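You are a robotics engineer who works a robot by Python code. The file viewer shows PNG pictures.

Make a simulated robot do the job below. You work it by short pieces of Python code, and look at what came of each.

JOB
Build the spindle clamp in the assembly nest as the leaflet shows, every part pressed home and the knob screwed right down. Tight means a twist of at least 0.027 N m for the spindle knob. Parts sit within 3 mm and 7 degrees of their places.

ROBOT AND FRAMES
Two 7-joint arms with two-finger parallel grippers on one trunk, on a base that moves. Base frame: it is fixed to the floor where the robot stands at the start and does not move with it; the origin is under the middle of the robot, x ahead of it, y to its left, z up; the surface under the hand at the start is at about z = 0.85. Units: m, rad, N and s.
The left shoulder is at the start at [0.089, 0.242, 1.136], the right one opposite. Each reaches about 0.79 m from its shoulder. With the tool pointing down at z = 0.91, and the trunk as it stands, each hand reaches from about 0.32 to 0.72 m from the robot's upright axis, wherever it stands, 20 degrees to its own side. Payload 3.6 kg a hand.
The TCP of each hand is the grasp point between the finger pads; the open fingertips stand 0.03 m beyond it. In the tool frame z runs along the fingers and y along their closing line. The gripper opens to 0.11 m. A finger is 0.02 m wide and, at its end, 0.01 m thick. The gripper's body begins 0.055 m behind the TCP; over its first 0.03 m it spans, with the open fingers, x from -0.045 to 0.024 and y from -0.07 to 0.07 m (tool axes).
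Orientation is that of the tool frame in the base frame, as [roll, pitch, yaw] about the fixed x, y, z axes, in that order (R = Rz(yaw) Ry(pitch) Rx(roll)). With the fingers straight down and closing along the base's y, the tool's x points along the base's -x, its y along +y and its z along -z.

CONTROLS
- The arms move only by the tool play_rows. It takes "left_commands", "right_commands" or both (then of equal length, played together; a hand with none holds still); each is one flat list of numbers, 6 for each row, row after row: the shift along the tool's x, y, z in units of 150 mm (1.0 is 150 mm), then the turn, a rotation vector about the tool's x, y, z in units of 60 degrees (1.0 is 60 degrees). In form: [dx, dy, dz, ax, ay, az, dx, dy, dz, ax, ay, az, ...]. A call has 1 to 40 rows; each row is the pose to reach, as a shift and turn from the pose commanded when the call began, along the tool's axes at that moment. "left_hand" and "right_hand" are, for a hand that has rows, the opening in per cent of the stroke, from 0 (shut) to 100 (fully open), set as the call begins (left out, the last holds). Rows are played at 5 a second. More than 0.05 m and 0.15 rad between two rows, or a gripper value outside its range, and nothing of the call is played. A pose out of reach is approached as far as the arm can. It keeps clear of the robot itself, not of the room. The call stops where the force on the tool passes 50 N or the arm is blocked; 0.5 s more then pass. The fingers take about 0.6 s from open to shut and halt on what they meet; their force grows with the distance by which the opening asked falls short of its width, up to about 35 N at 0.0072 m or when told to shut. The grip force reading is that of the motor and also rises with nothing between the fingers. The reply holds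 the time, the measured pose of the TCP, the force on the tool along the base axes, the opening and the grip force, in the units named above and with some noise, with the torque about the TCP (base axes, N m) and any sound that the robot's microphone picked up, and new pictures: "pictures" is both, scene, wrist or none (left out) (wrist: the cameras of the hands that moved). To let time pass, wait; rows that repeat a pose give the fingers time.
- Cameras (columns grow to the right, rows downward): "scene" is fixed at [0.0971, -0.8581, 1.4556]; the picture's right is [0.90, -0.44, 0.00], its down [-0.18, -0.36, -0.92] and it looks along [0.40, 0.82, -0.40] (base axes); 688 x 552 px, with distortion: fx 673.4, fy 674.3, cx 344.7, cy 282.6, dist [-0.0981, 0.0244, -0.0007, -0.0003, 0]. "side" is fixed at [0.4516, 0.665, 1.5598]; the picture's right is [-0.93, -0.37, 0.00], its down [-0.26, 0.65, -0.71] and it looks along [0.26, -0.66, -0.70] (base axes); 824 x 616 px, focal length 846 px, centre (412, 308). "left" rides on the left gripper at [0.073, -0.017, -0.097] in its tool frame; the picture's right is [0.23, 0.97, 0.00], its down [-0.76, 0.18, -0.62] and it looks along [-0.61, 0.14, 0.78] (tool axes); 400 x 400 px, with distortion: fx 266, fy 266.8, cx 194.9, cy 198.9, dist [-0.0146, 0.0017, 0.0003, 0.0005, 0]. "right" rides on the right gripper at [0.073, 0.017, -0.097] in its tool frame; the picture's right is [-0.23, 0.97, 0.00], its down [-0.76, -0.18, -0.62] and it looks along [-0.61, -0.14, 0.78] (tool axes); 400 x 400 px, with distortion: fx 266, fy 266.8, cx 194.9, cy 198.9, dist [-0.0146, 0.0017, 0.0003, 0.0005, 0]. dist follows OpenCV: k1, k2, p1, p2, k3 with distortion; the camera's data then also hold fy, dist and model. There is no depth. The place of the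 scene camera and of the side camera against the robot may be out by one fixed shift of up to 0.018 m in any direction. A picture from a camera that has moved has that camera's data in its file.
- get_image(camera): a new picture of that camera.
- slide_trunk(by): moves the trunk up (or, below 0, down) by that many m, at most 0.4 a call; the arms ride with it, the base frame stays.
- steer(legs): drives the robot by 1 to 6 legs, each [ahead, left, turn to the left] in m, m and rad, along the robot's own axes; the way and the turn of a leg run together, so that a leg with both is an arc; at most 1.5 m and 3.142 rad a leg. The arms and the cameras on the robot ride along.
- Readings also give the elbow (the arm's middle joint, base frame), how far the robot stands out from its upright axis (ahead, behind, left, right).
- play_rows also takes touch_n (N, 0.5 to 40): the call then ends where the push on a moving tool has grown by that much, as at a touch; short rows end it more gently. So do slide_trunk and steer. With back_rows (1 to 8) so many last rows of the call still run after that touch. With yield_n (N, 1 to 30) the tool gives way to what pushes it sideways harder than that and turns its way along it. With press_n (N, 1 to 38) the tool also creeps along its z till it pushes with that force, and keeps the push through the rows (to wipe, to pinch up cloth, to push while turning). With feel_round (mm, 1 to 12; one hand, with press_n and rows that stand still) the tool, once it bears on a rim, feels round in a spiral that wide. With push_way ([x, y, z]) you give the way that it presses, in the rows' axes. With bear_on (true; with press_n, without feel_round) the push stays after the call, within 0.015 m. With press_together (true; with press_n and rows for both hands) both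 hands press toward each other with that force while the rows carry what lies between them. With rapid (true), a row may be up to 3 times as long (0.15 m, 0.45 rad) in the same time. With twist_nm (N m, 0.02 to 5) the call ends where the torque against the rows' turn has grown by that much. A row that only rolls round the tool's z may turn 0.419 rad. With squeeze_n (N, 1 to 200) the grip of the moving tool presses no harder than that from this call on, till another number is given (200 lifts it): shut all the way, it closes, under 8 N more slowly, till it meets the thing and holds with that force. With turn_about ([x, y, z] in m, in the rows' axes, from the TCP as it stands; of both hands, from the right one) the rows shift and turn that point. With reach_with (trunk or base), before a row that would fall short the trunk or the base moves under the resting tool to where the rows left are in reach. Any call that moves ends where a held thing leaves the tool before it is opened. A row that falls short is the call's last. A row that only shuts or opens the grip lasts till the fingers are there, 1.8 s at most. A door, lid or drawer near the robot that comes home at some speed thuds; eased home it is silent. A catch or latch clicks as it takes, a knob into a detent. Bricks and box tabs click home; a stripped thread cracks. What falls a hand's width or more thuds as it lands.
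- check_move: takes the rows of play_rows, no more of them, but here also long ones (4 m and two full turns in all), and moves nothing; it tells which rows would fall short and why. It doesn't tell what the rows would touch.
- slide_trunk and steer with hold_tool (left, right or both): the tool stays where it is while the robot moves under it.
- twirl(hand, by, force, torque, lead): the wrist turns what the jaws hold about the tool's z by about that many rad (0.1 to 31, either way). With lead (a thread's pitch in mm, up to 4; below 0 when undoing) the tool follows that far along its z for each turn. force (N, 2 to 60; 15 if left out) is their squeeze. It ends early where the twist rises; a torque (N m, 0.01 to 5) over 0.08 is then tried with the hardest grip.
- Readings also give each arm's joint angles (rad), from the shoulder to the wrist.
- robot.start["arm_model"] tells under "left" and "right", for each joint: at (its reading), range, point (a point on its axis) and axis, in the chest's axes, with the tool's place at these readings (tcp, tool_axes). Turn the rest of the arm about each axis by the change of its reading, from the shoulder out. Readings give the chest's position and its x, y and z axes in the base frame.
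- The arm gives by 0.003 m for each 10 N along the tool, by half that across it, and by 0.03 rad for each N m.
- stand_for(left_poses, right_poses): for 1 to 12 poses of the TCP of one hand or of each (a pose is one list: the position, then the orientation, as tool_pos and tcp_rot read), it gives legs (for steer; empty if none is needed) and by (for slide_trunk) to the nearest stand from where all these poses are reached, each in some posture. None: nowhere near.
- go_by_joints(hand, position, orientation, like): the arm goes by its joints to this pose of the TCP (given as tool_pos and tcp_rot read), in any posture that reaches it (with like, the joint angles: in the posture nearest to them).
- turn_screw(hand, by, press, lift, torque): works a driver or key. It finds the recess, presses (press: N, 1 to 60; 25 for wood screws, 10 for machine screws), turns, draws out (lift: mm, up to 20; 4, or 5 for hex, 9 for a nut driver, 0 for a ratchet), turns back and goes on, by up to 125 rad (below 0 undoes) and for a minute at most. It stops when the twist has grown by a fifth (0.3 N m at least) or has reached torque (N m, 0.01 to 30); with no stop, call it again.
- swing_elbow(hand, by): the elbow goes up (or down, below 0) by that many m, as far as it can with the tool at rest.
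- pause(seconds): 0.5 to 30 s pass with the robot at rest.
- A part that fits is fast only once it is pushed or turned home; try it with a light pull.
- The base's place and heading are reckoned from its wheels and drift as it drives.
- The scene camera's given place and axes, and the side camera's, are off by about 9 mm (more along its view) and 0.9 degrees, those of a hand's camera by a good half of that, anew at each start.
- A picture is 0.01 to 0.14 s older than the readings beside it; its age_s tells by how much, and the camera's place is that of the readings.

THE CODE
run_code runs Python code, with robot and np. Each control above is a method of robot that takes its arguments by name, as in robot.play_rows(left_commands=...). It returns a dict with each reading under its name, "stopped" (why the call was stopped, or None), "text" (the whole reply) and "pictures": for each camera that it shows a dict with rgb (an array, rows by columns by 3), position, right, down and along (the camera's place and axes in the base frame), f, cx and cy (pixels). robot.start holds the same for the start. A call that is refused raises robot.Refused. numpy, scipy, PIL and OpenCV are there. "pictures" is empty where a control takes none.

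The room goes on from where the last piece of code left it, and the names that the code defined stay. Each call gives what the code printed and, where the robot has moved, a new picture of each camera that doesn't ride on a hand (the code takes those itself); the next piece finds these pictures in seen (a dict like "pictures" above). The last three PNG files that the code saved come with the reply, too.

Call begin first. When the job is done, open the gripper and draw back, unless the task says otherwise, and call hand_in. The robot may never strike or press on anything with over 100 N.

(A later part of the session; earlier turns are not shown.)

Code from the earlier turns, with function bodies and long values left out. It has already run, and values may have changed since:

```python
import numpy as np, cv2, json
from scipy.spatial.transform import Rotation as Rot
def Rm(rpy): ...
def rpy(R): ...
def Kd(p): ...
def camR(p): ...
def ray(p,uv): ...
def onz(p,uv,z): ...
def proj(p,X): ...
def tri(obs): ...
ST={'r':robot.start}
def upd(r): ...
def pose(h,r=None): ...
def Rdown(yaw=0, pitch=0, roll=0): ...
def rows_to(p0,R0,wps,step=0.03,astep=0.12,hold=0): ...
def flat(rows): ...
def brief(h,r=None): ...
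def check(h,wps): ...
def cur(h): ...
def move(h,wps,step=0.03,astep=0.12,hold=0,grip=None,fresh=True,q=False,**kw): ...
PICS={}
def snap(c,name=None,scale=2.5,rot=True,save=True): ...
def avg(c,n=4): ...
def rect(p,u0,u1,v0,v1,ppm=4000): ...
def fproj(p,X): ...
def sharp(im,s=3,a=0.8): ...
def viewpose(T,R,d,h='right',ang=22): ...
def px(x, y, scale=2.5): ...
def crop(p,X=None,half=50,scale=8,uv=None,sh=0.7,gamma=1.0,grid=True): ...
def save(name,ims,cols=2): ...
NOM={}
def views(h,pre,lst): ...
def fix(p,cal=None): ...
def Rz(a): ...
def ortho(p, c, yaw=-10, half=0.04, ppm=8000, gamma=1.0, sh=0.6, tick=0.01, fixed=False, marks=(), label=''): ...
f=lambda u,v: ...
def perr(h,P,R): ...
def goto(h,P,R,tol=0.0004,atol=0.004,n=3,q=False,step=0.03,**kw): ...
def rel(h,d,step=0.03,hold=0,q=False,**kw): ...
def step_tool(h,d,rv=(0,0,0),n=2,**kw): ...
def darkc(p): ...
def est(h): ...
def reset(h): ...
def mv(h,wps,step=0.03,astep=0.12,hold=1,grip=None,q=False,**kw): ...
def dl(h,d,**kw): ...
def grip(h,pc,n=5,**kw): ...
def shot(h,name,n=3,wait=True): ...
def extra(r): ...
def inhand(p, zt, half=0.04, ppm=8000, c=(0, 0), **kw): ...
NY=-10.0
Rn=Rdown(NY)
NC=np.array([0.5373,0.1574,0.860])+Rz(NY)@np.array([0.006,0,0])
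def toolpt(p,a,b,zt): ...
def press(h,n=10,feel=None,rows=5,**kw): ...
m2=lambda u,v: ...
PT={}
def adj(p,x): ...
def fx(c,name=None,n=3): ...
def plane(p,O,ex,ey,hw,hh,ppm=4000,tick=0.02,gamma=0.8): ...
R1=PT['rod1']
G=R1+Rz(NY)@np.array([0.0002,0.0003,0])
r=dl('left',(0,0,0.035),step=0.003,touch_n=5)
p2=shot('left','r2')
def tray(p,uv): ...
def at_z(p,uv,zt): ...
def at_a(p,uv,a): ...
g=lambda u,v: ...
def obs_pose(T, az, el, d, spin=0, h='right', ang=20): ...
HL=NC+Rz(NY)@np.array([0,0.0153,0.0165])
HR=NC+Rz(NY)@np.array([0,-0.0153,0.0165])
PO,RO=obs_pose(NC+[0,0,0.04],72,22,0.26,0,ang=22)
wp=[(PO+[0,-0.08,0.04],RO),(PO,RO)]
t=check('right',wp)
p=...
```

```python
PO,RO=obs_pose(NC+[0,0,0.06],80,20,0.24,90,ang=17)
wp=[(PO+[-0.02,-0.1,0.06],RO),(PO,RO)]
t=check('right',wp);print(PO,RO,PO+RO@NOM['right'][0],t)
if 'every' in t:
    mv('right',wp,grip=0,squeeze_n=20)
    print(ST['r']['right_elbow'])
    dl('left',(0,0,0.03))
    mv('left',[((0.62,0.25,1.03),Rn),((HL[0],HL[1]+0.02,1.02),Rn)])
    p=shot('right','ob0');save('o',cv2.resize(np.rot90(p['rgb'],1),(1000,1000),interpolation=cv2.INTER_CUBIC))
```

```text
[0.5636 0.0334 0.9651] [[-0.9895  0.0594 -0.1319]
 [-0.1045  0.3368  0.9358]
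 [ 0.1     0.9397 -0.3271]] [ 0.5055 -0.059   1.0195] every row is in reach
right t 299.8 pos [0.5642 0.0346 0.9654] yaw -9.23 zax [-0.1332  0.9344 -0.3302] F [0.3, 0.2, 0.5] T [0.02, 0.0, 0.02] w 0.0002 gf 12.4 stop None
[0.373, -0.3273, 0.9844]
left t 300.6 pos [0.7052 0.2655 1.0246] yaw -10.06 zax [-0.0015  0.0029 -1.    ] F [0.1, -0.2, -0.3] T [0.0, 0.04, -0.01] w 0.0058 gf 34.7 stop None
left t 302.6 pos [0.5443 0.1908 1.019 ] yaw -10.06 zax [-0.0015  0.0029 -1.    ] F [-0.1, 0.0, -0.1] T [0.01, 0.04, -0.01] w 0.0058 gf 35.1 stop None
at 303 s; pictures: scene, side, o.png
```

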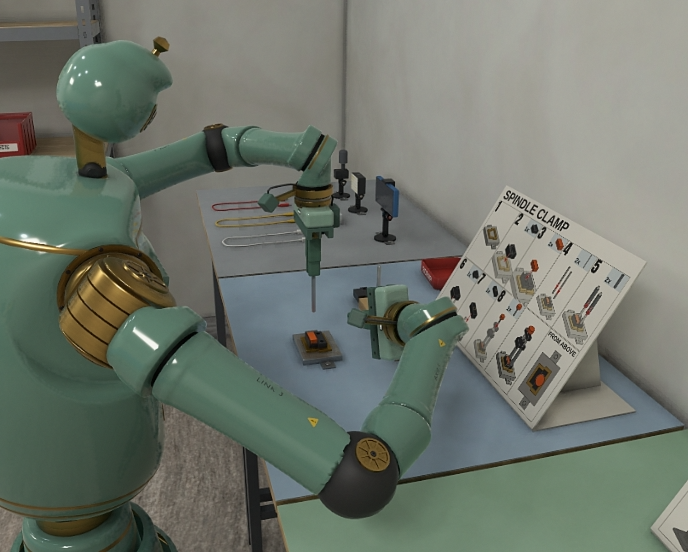

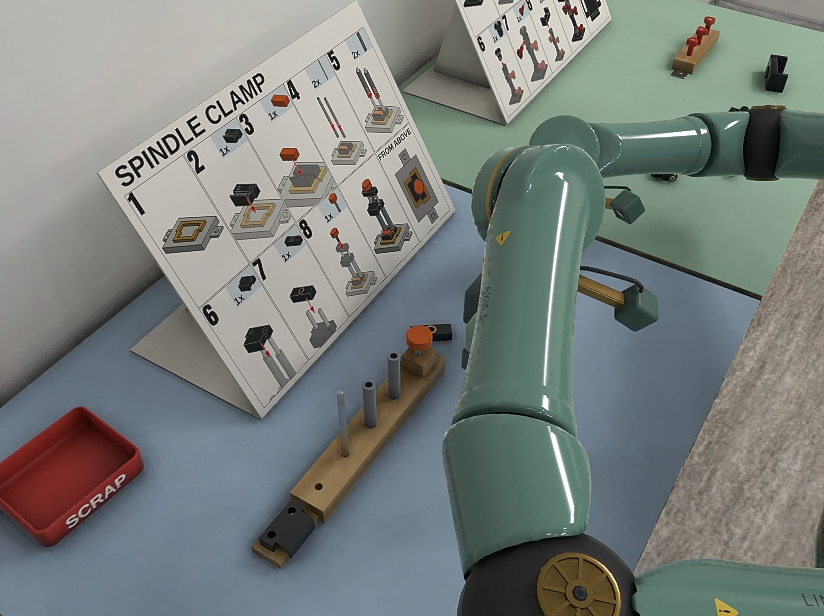

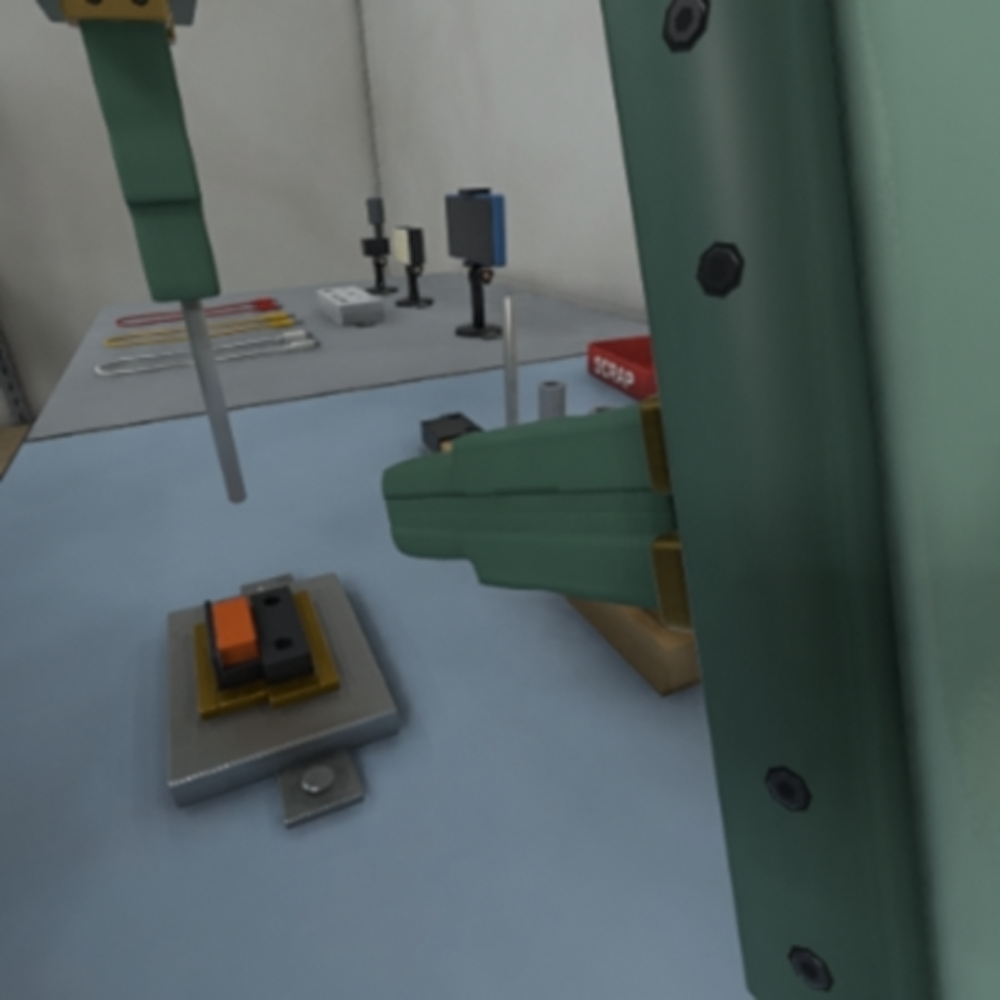

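```python
EA=Rz(NY)@np.array([1.,0,0]);EB=Rz(NY)@np.array([0,1.,0]);EZ=np.array([0,0,1.])
def two(C0,name,hw=0.02,hh=0.03,ppm=11000,gamma=0.6,up=0.015,extra_ims=()):
    pl=shot('left',name+'l');pr=shot('right',name+'r',wait=False)
    O=np.array(C0)+[0,0,up]
    i1=plane(pl,O,-EB,-EZ,hw,hh,ppm,tick=0.005,gamma=gamma);i2=plane(pr,O,EA,-EZ,hw,hh,ppm,tick=0.005,gamma=gamma)
    ims=[sharp(i1,ppm*0.0005,0.3),sharp(i2,ppm*0.0008,0.3)]
    for i in ims: cv2.line(i,(i.shape[1]//2,0),(i.shape[1]//2,i.shape[0]),(255,0,255),1)
    save('o',ims+list(extra_ims),3);return pl,pr
T=HL+EA*0.002+EB*0.0005
mv('left',((T[0],T[1],0.988),Rn),step=0.008)
pl,pr=two(HL,'r3',hh=0.04,up=0.025)
```

```text
left t 305.0 pos [0.5502 0.1733 0.9892] yaw -10.06 zax [-0.0015  0.0029 -1.    ] F [-0.4, 0.3, 0.2] T [-0.01, 0.01, -0.02] w 0.0058 gf 35.0 stop None
at 306 s; pictures: scene, side, o.png
```

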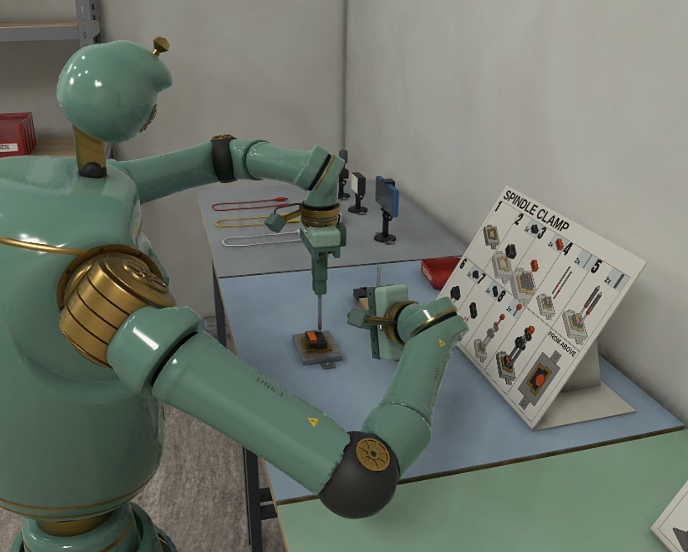

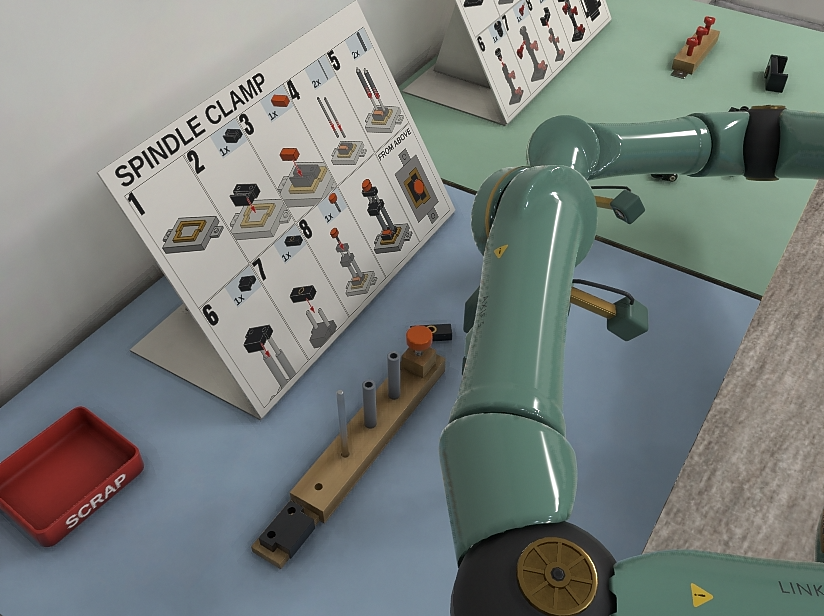

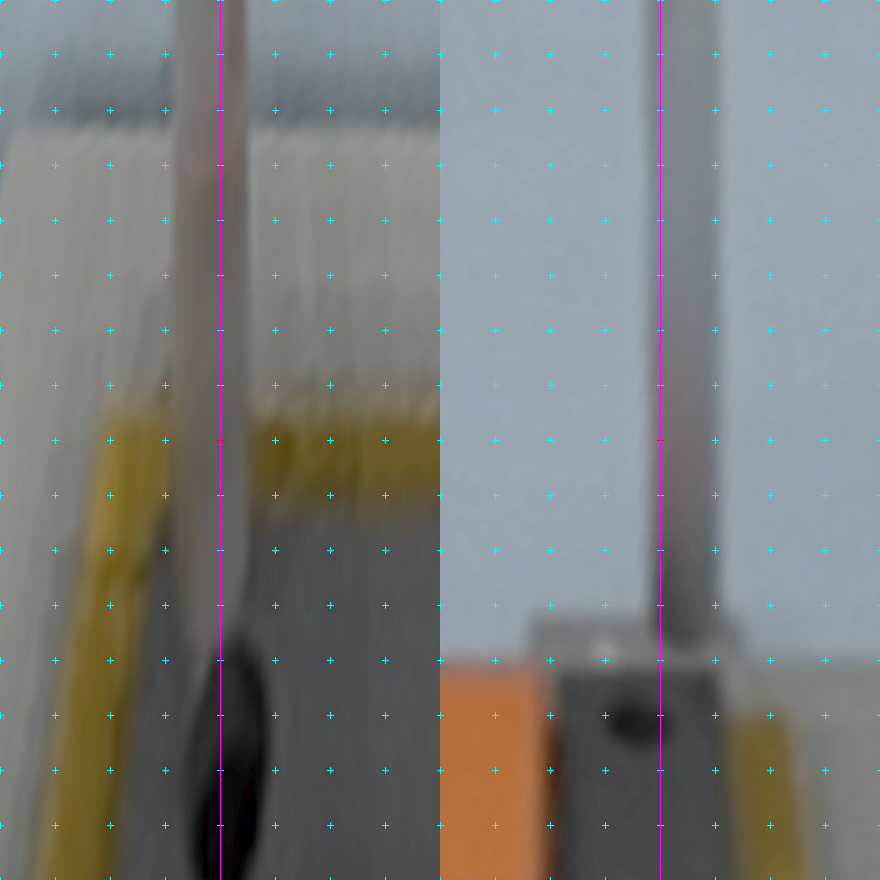

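```python
dl('left',-EA*0.004-EB*0.0013-EZ*0.003)
def two(C0,name,hw=0.015,hh=0.02,ppm=16000,gamma=0.6,up=0.008):
    pl=shot('left',name+'l');pr=shot('right',name+'r',wait=False)
    O=np.array(C0)+[0,0,up]
    i1=ortho(pl,C0,yaw=NY,half=hh,ppm=ppm,gamma=gamma,tick=0.005);i2=plane(pr,O,EA,-EZ,hw,hh,ppm,tick=0.005,gamma=gamma)
    ims=[i1,sharp(i2,ppm*0.0008,0.3)]
    save('o',ims,3);return pl,pr
pl,pr=two(HL,'r4')
```

```text
left t 306.1 pos [0.5467 0.1721 0.9859] yaw -10.06 zax [ 0.0005  0.0026 -1.    ] F [0.4, -0.3, 0.2] T [-0.03, -0.01, 0.0] w 0.0058 gf 35.1 stop None
at 307 s; pictures: scene, side, o.png
```

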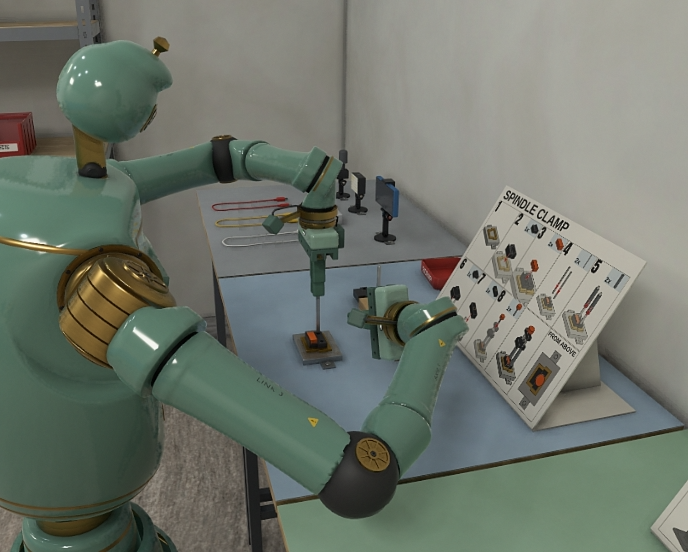

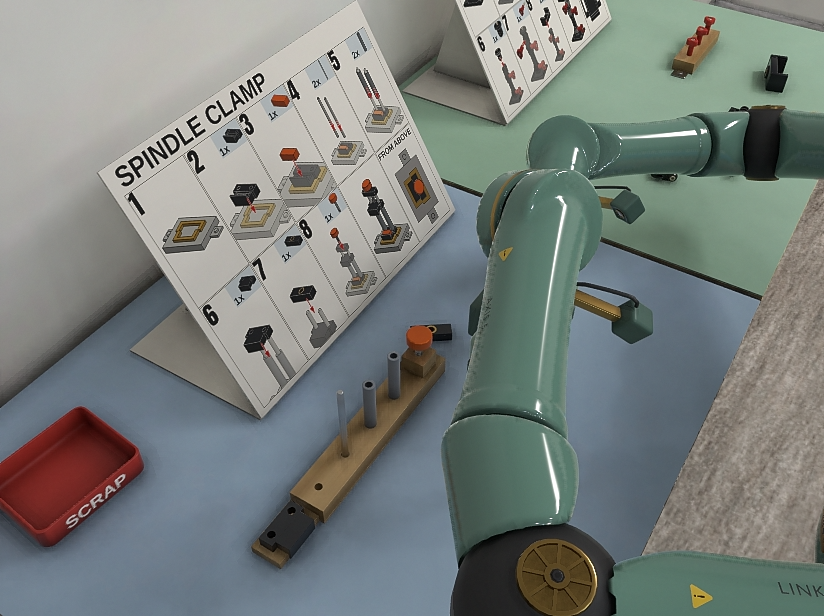

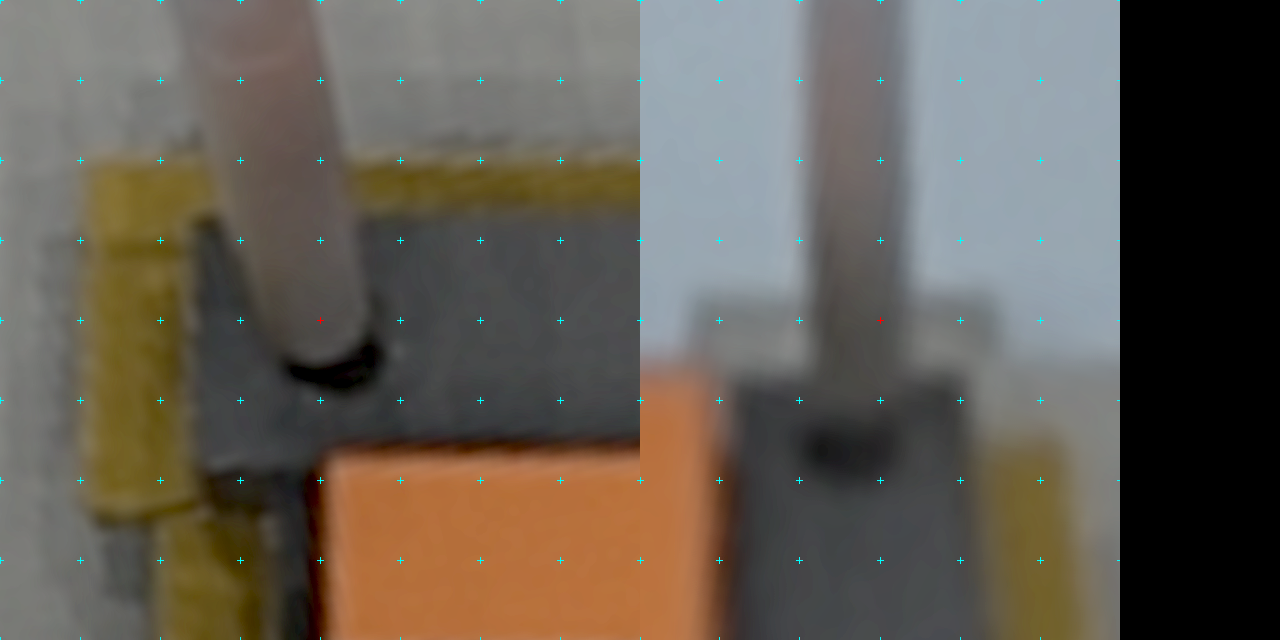

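```python
dl('left',-EA*0.0004-EB*0.0008-EZ*0.0005)
r=dl('left',(0,0,-0.02),step=0.001,touch_n=3.5);extra(r)
pl,pr=two(HL,'r5');print(ST['r']['left_mean force'])
```

```text
left t 307.1 pos [0.5454 0.1713 0.986 ] yaw -10.06 zax [ 0.0005  0.0026 -1.    ] F [-0.4, 0.7, 0.0] T [0.0, 0.02, 0.02] w 0.0058 gf 35.4 stop None
left t 311.0 pos [0.5455 0.1708 0.9711] yaw -10.06 zax [ 0.0003  0.0016 -1.    ] F [1.9, -0.7, -0.6] T [-0.08, -0.06, -0.01] w 0.0058 gf 34.6 stop stopped in row 17 (left hand): the force on the tool changed by as much as was asked; the commanded pose now lies on the row's line, as far along as the tool got
["left joints allow a turn about the tool's z of: [5.411, -2.094]", 'heard: snap', "stopped in row 17 (left hand): the force on the tool changed by as much as was asked; the commanded pose now lies on the row's line, as far along as the tool got"]
[2.21, 0.48, -1.13]
at 311 s; pictures: scene, side, o.png
```

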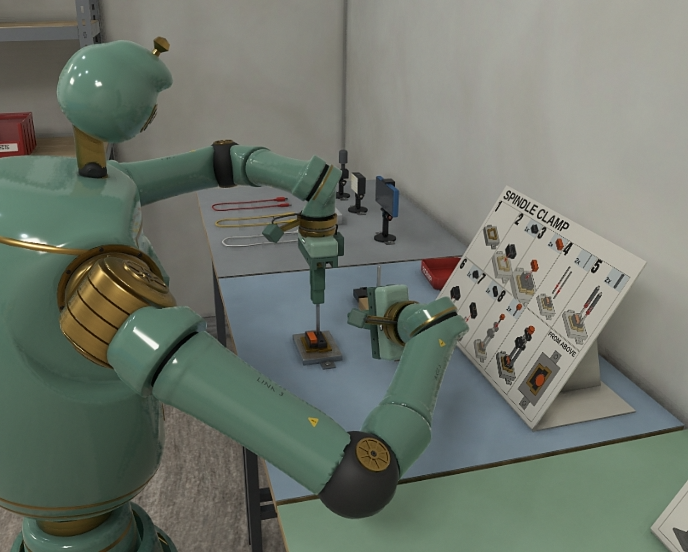

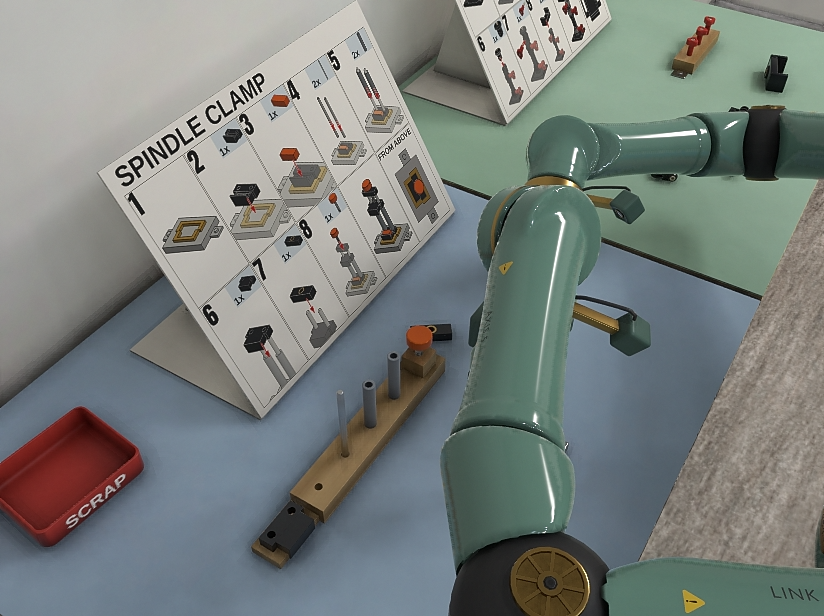

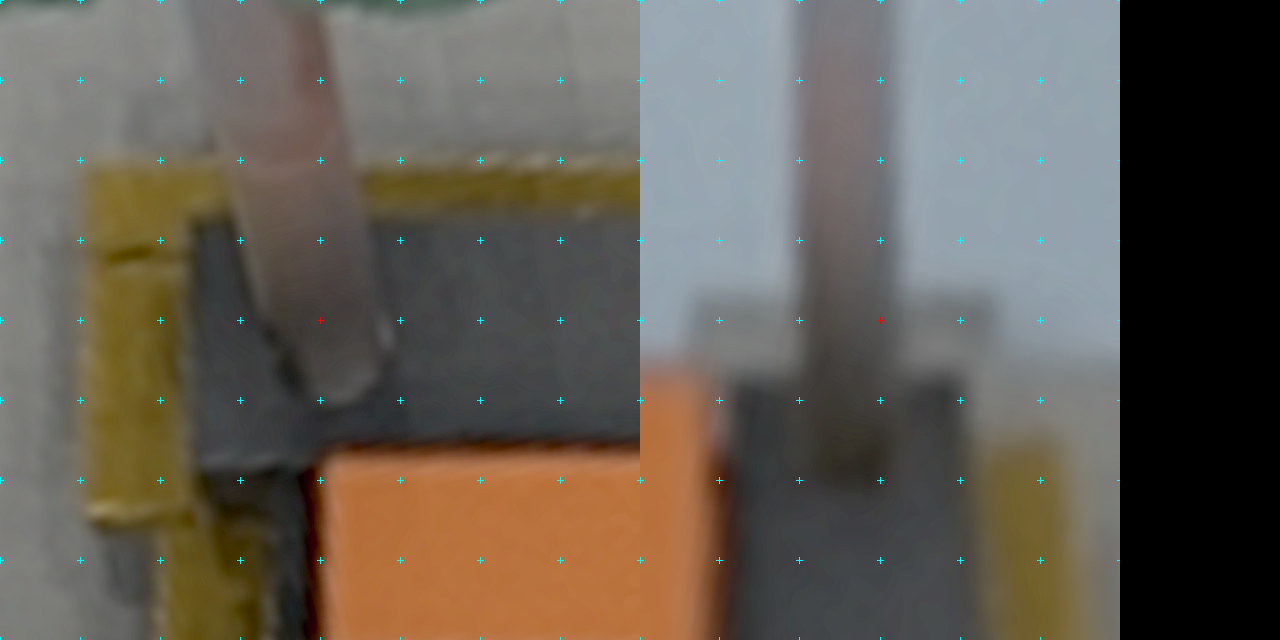

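```python
dl('left',EA*0.0004,q=True)
P1=est('left')[0]
r=press('left',8,rows=8)
r=grip('left',18);extra(r)
r=dl('left',(0,0,0.06),step=0.01);extra(r)
pl,pr=two(HL,'r6',hw=0.025,hh=0.065,ppm=6000,up=0.05)
print(P1,Rz(-NY)@(P1-HL))
```

```text
left t 313.7 pos [0.5454 0.1707 0.9711] yaw -10.12 zax [ 0.0052  0.0007 -1.    ] F [1.3, 1.3, 8.6] T [0.01, 0.02, -0.01] w 0.0058 gf 35.5 stop None
["left joints allow a turn about the tool's z of: [5.411, -2.094]"]
left t 315.5 pos [0.546  0.1709 0.9711] yaw -10.00 zax [-0.0017  0.0019 -1.    ] F [0.0, 0.3, 0.0] T [-0.01, -0.03, 0.0] w 0.0201 gf 0.1 stop None
["left joints allow a turn about the tool's z of: [5.411, -2.094]"]
left t 317.2 pos [0.544  0.1715 1.0299] yaw -10.00 zax [-0.0017  0.0019 -1.    ] F [-0.8, 0.0, -0.8] T [-0.02, 0.02, 0.01] w 0.0201 gf 0.1 stop None
["left joints allow a turn about the tool's z of: [5.411, -1.92]"]
[0.5451 0.171  0.9711] [-0.0007 -0.0006  0.0946]
at 318 s; pictures: scene, side, o.png
```

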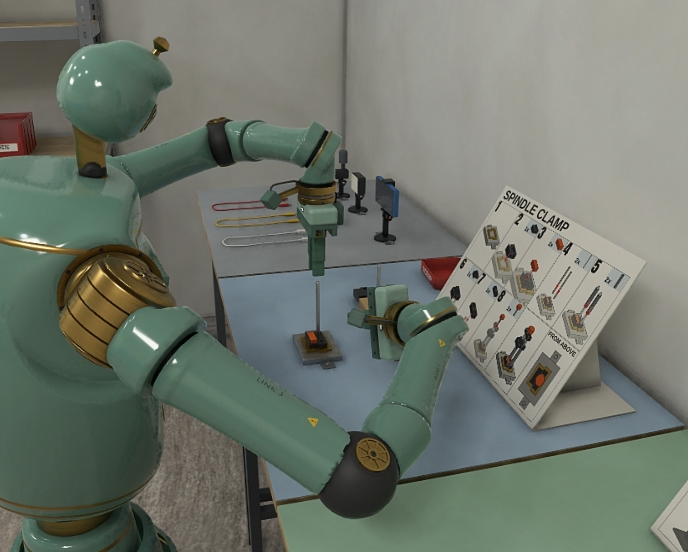

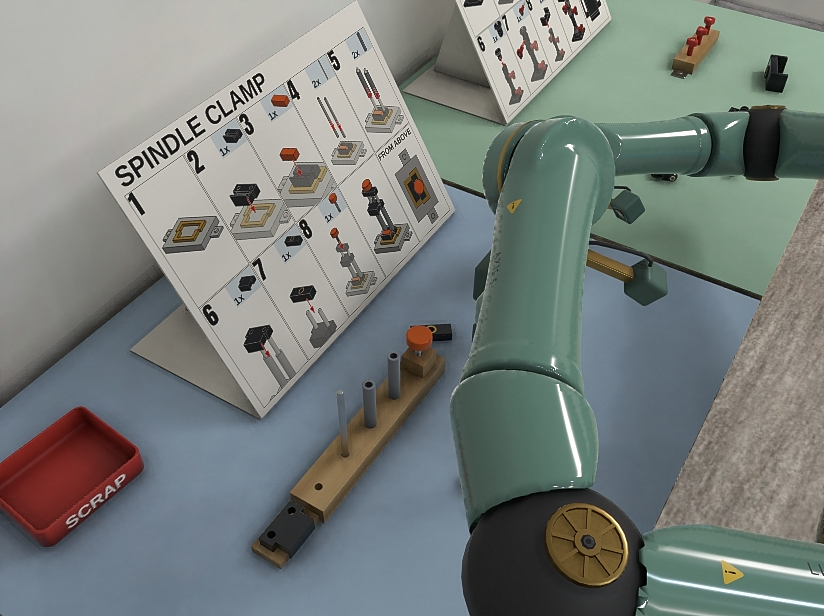

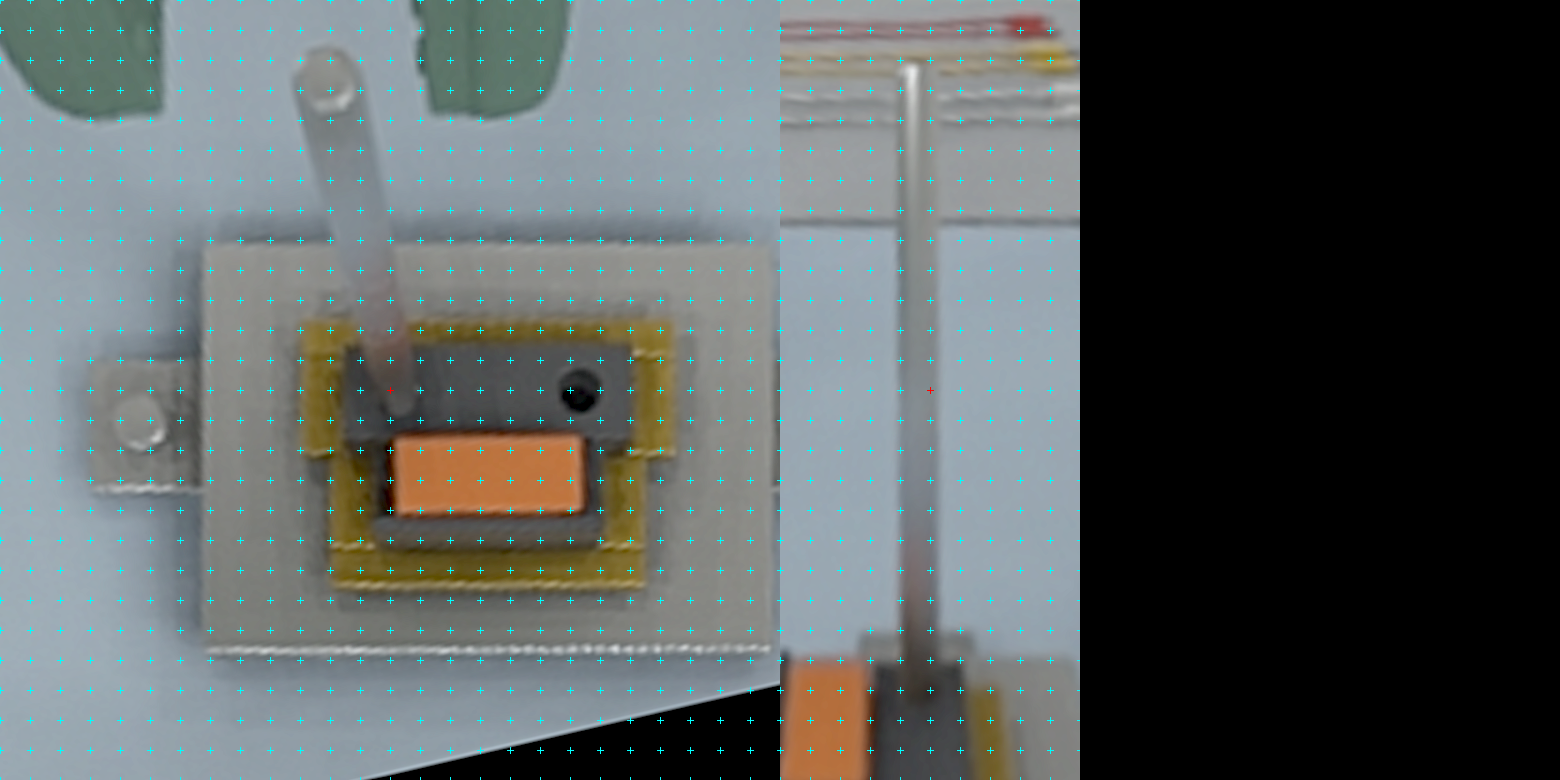

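```python
R2=PT['rod2']
mv('left',[((0.6,0.19,1.04),Rn),((R2[0],R2[1],1.03),Rn)],grip=24)
mv('left',((R2[0],R2[1],1.01),Rn))
p=shot('left','s0')
save('o',[ortho(p,R2,yaw=NY,half=0.02,ppm=16000,marks=[(0,0,0.003)]),cv2.resize(p['rgb'],(640,640),interpolation=cv2.INTER_CUBIC)])
print(Rz(-NY)@(toolpt(p,0,0,0.04)-R2))
```

```text
left t 319.7 pos [0.6945 0.2202 1.0285] yaw -10.12 zax [ 0.0004 -0.0037 -1.    ] F [-0.7, -0.7, 0.6] T [0.02, 0.05, 0.02] w 0.0269 gf 0.0 stop None
left t 320.6 pos [0.6946 0.2213 1.01  ] yaw -10.00 zax [ 0.0027 -0.0021 -1.    ] F [0.6, -0.1, 0.6] T [0.03, 0.02, -0.01] w 0.0269 gf 0.1 stop None
[-0.0008  0.0001 -0.0002]
at 321 s; pictures: scene, side, o.png
```

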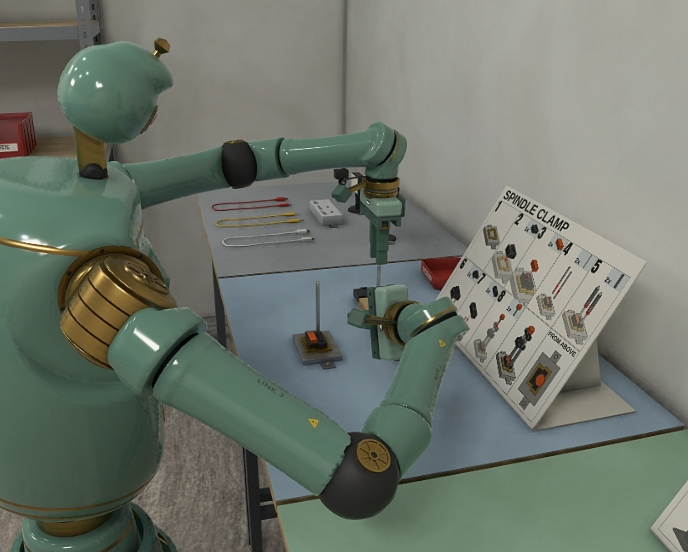

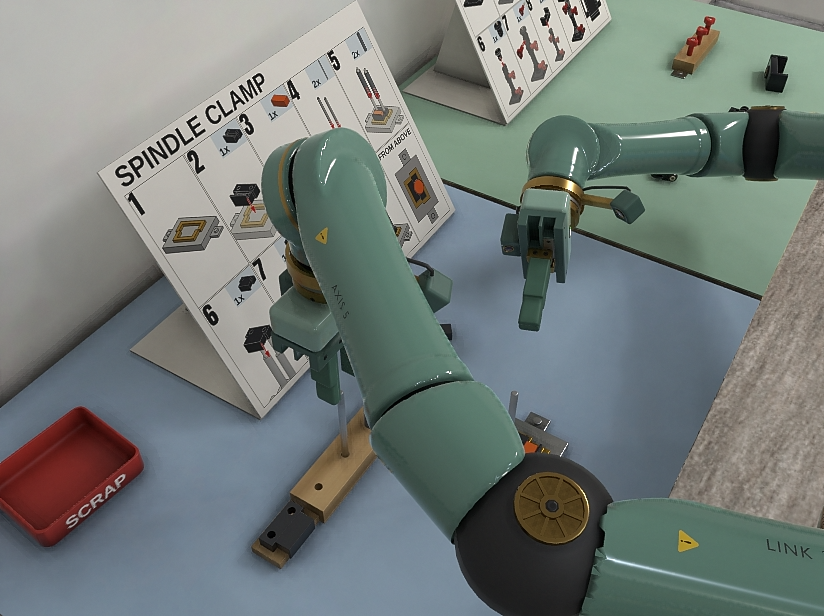

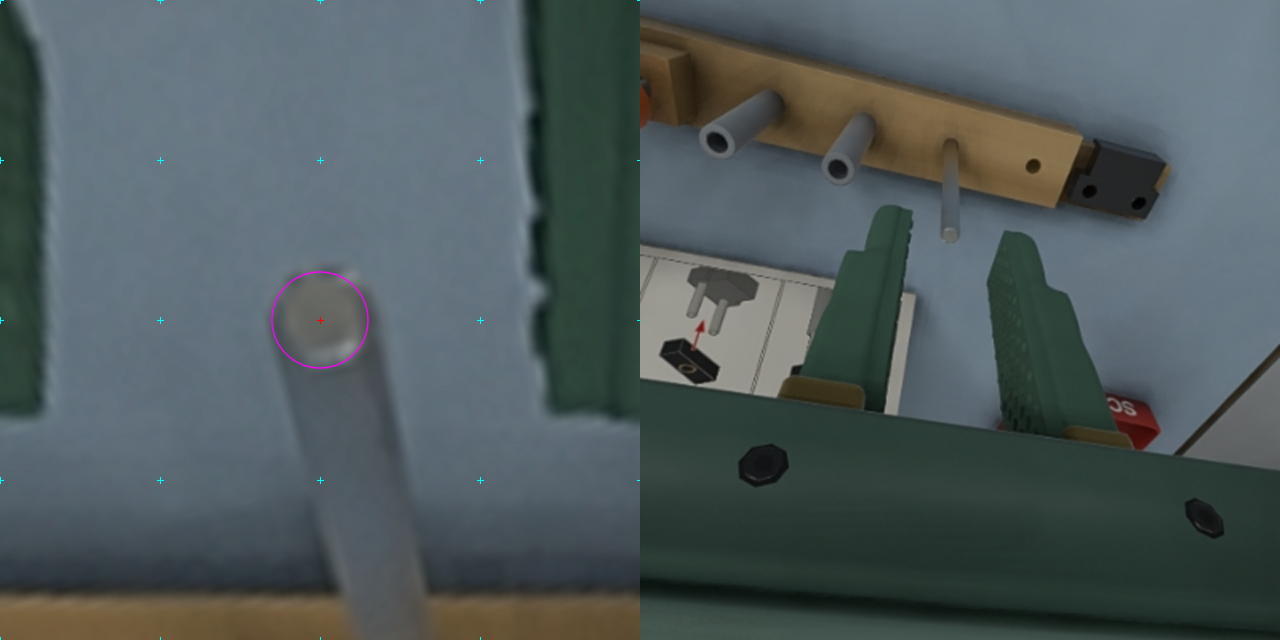

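```python
G=R2+EA*0.0003
r=mv('left',((G[0],G[1],0.96),Rn),step=0.006,touch_n=3)
grip('left',0,n=6,squeeze_n=32)
p=shot('left','s1');print(ST['r']['left_mean force'])
r=dl('left',(0,0,0.035),step=0.003,touch_n=5);extra(r)
assert not r['stopped']
dl('left',(0,0,0.035))
T=HR-EA*0.0007-EB*0.0006
A=T+EA*0.05
mv('left',[((0.64,0.23,1.03),Rn),((A[0],A[1],1.03),Rn),((T[0],T[1],1.025),Rn)],step=0.02)
r=mv('left',((T[0],T[1],0.987),Rn),step=0.005,touch_n=3)
pl,pr=two(HR,'s2')
```

```text
left t 323.4 pos [0.6963 0.2218 0.9575] yaw -10.12 zax [ 0.0007 -0.0017 -1.    ] F [0.2, -0.1, -0.6] T [0.02, 0.01, 0.0] w 0.0269 gf 0.1 stop None
left t 325.1 pos [0.6963 0.2216 0.9601] yaw -10.12 zax [ 0.0007 -0.0017 -1.    ] F [0.2, 0.4, -0.2] T [0.01, 0.0, 0.02] w 0.0059 gf 34.4 stop None
[-0.13, -0.4, 0.02]
left t 328.5 pos [0.6965 0.2205 0.9959] yaw -10.00 zax [ 0.0007 -0.0017 -1.    ] F [-0.3, -0.5, -0.3] T [-0.01, 0.04, 0.02] w 0.0059 gf 34.6 stop None
["left joints allow a turn about the tool's z of: [4.712, -2.094]"]
left t 329.3 pos [0.6955 0.2213 1.0295] yaw -10.00 zax [ 0.0004 -0.0037 -1.    ] F [0.2, 0.1, -0.8] T [0.03, -0.02, -0.02] w 0.0059 gf 35.4 stop None
left t 332.4 pos [0.5393 0.1402 1.0251] yaw -10.00 zax [ 0.0007 -0.0017 -1.    ] F [-0.6, 0.7, -0.1] T [-0.01, -0.03, 0.01] w 0.0059 gf 35.0 stop None
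left t 334.7 pos [0.5403 0.142  0.9867] yaw -10.00 zax [ 0.0007 -0.0017 -1.    ] F [-0.4, 0.8, -0.4] T [0.01, 0.01, -0.02] w 0.0059 gf 35.3 stop None
at 335 s; pictures: scene, side, o.png
```

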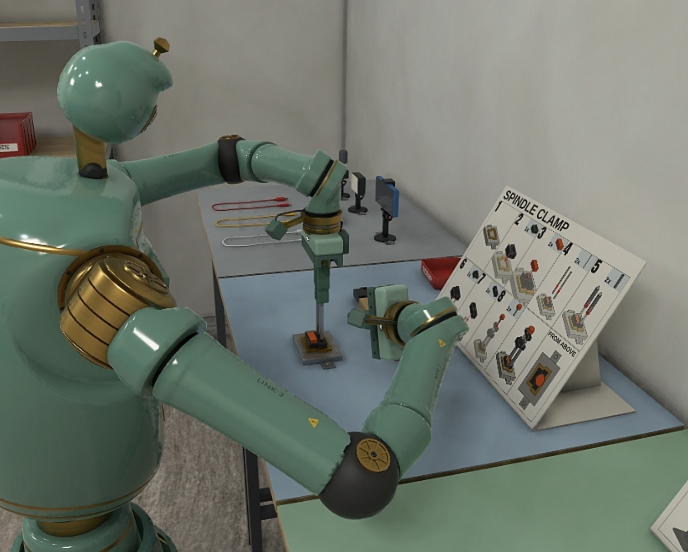

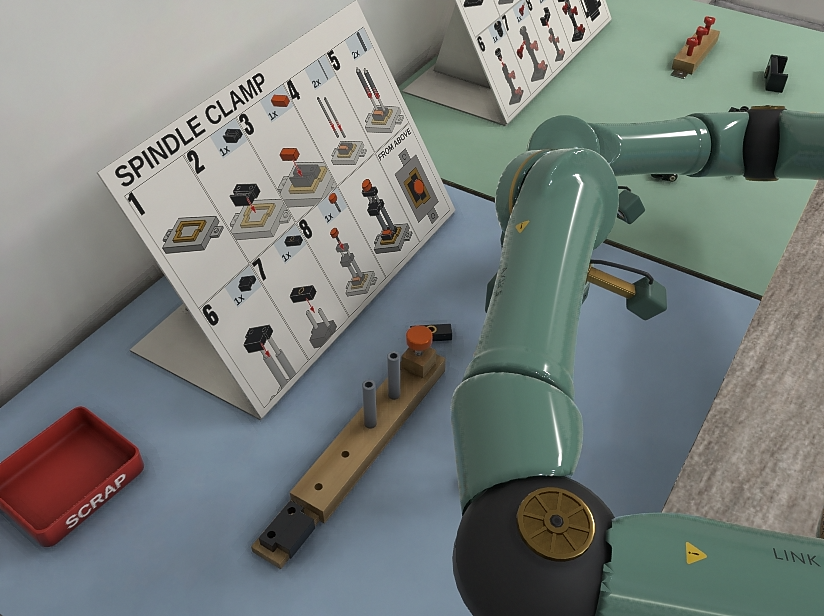

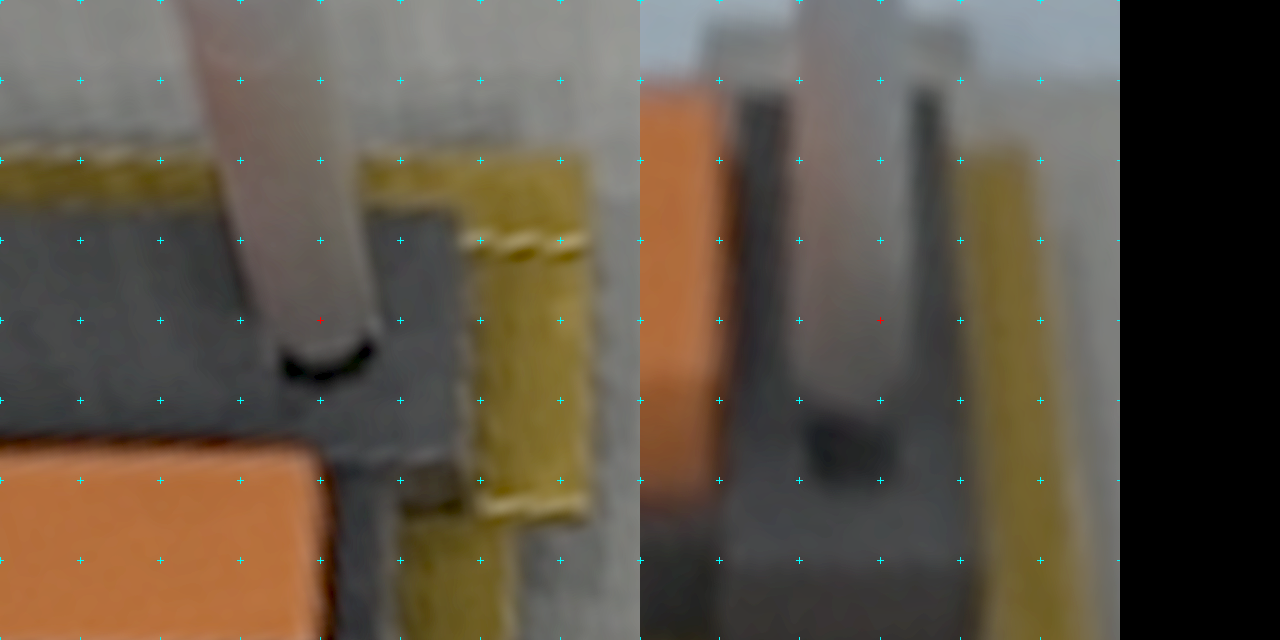

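```python
r=dl('left',-EB*0.0002-EZ*0.021,step=0.001,touch_n=3.5);extra(r)
pl,pr=two(HR,'s3');print(ST['r']['left_mean force'])
```

```text
left t 337.4 pos [0.5403 0.1414 0.9808] yaw -10.00 zax [ 0.004  -0.0001 -1.    ] F [0.6, 0.5, -0.3] T [0.06, -0.02, -0.02] w 0.0059 gf 34.8 stop stopped in row 8 (left hand): the force on the tool changed by as much as was asked; the commanded pose now lies on the row's line, as far along as the tool got
["left joints allow a turn about the tool's z of: [5.411, -1.92]", "stopped in row 8 (left hand): the force on the tool changed by as much as was asked; the commanded pose now lies on the row's line, as far along as the tool got"]
[0.37, 0.65, 0.6]
at 338 s; pictures: scene, side, o.png
```

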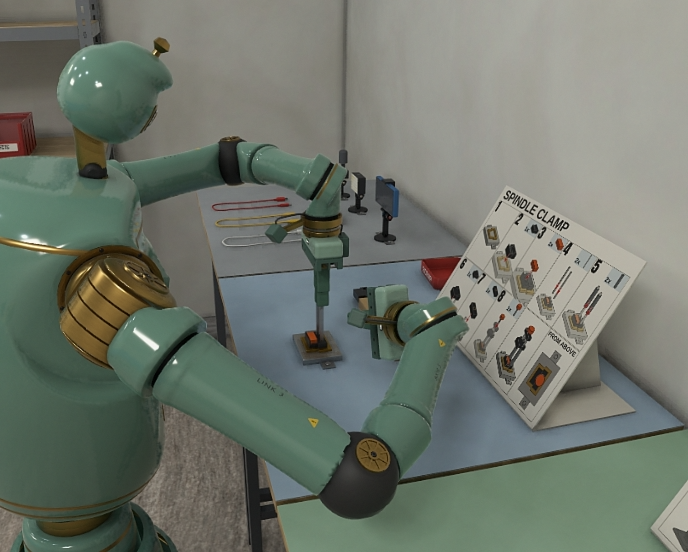

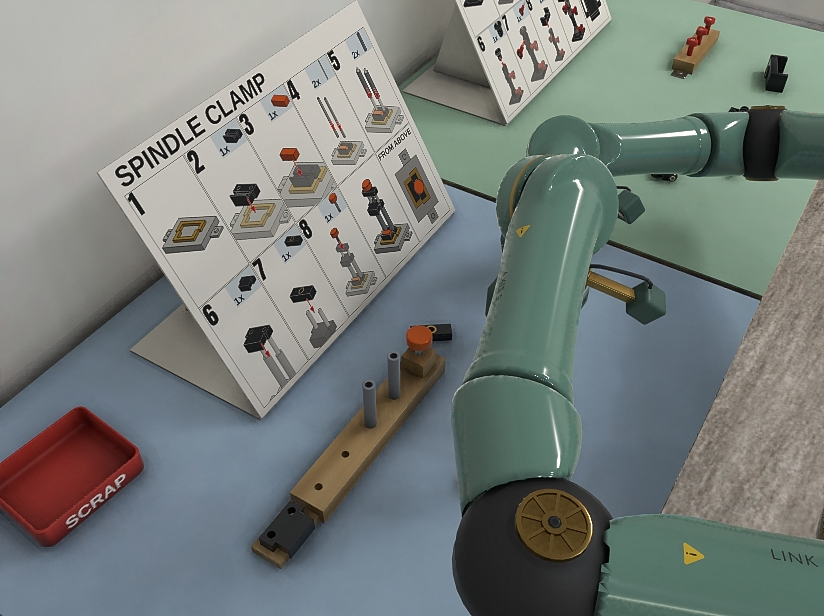

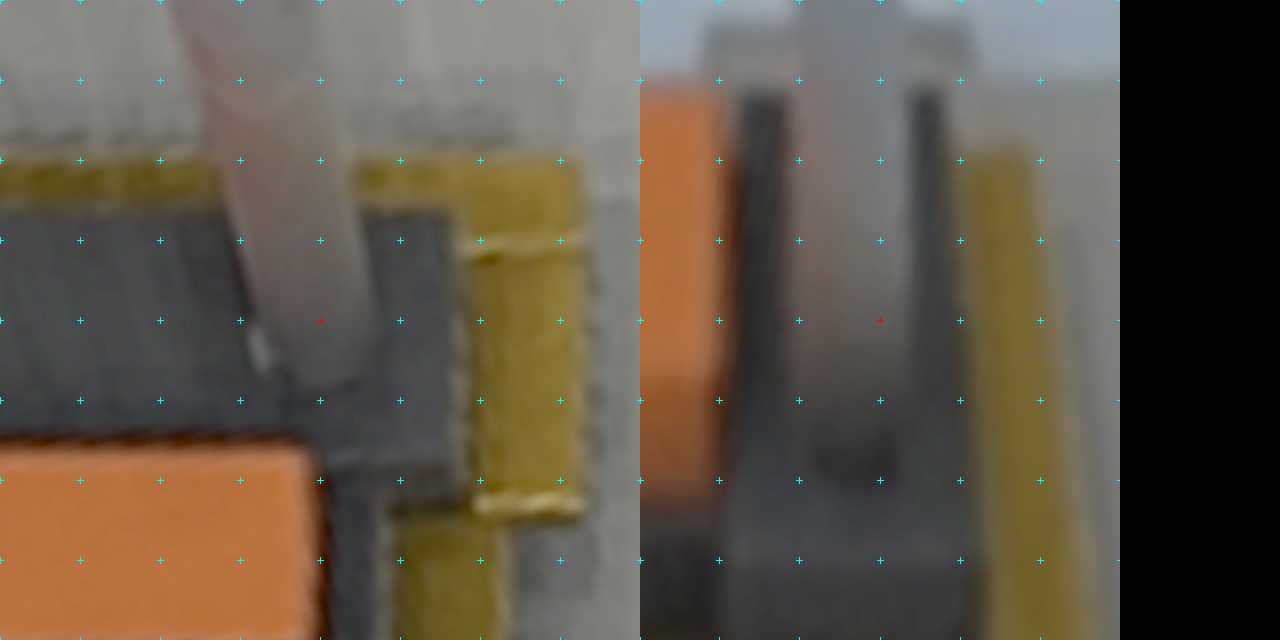

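```python
dl('left',EB*0.0005+EZ*0.0003)
r=press('left',9,2)
pl,pr=two(HR,'s4');print(ST['r']['left_mean force'])
```

```text
left t 338.9 pos [0.5404 0.1414 0.9808] yaw -10.06 zax [-0.0001 -0.0006 -1.    ] F [0.8, 0.4, 0.0] T [0.11, 0.03, 0.02] w 0.0059 gf 35.6 stop None
left t 341.4 pos [0.5403 0.1407 0.972 ] yaw -10.06 zax [ 0.0021  0.0002 -1.    ] F [-1.0, 0.4, 1.6] T [0.01, 0.05, -0.01] w 0.0059 gf 34.7 stop stopped in row 5 (left hand): it sank and bears again, or is held from two sides; the commanded pose is now the measured one
["left joints allow a turn about the tool's z of: [5.411, -1.92]", 'the left tool went since the first touch: [-0.0002, 0.0006, -0.0008]', 'heard: snap', 'stopped in row 5 (left hand): it sank and bears again, or is held from two sides; the commanded pose is now the measured one']
[-0.31, 0.66, 1.39]
at 342 s; pictures: scene, side, o.png
```

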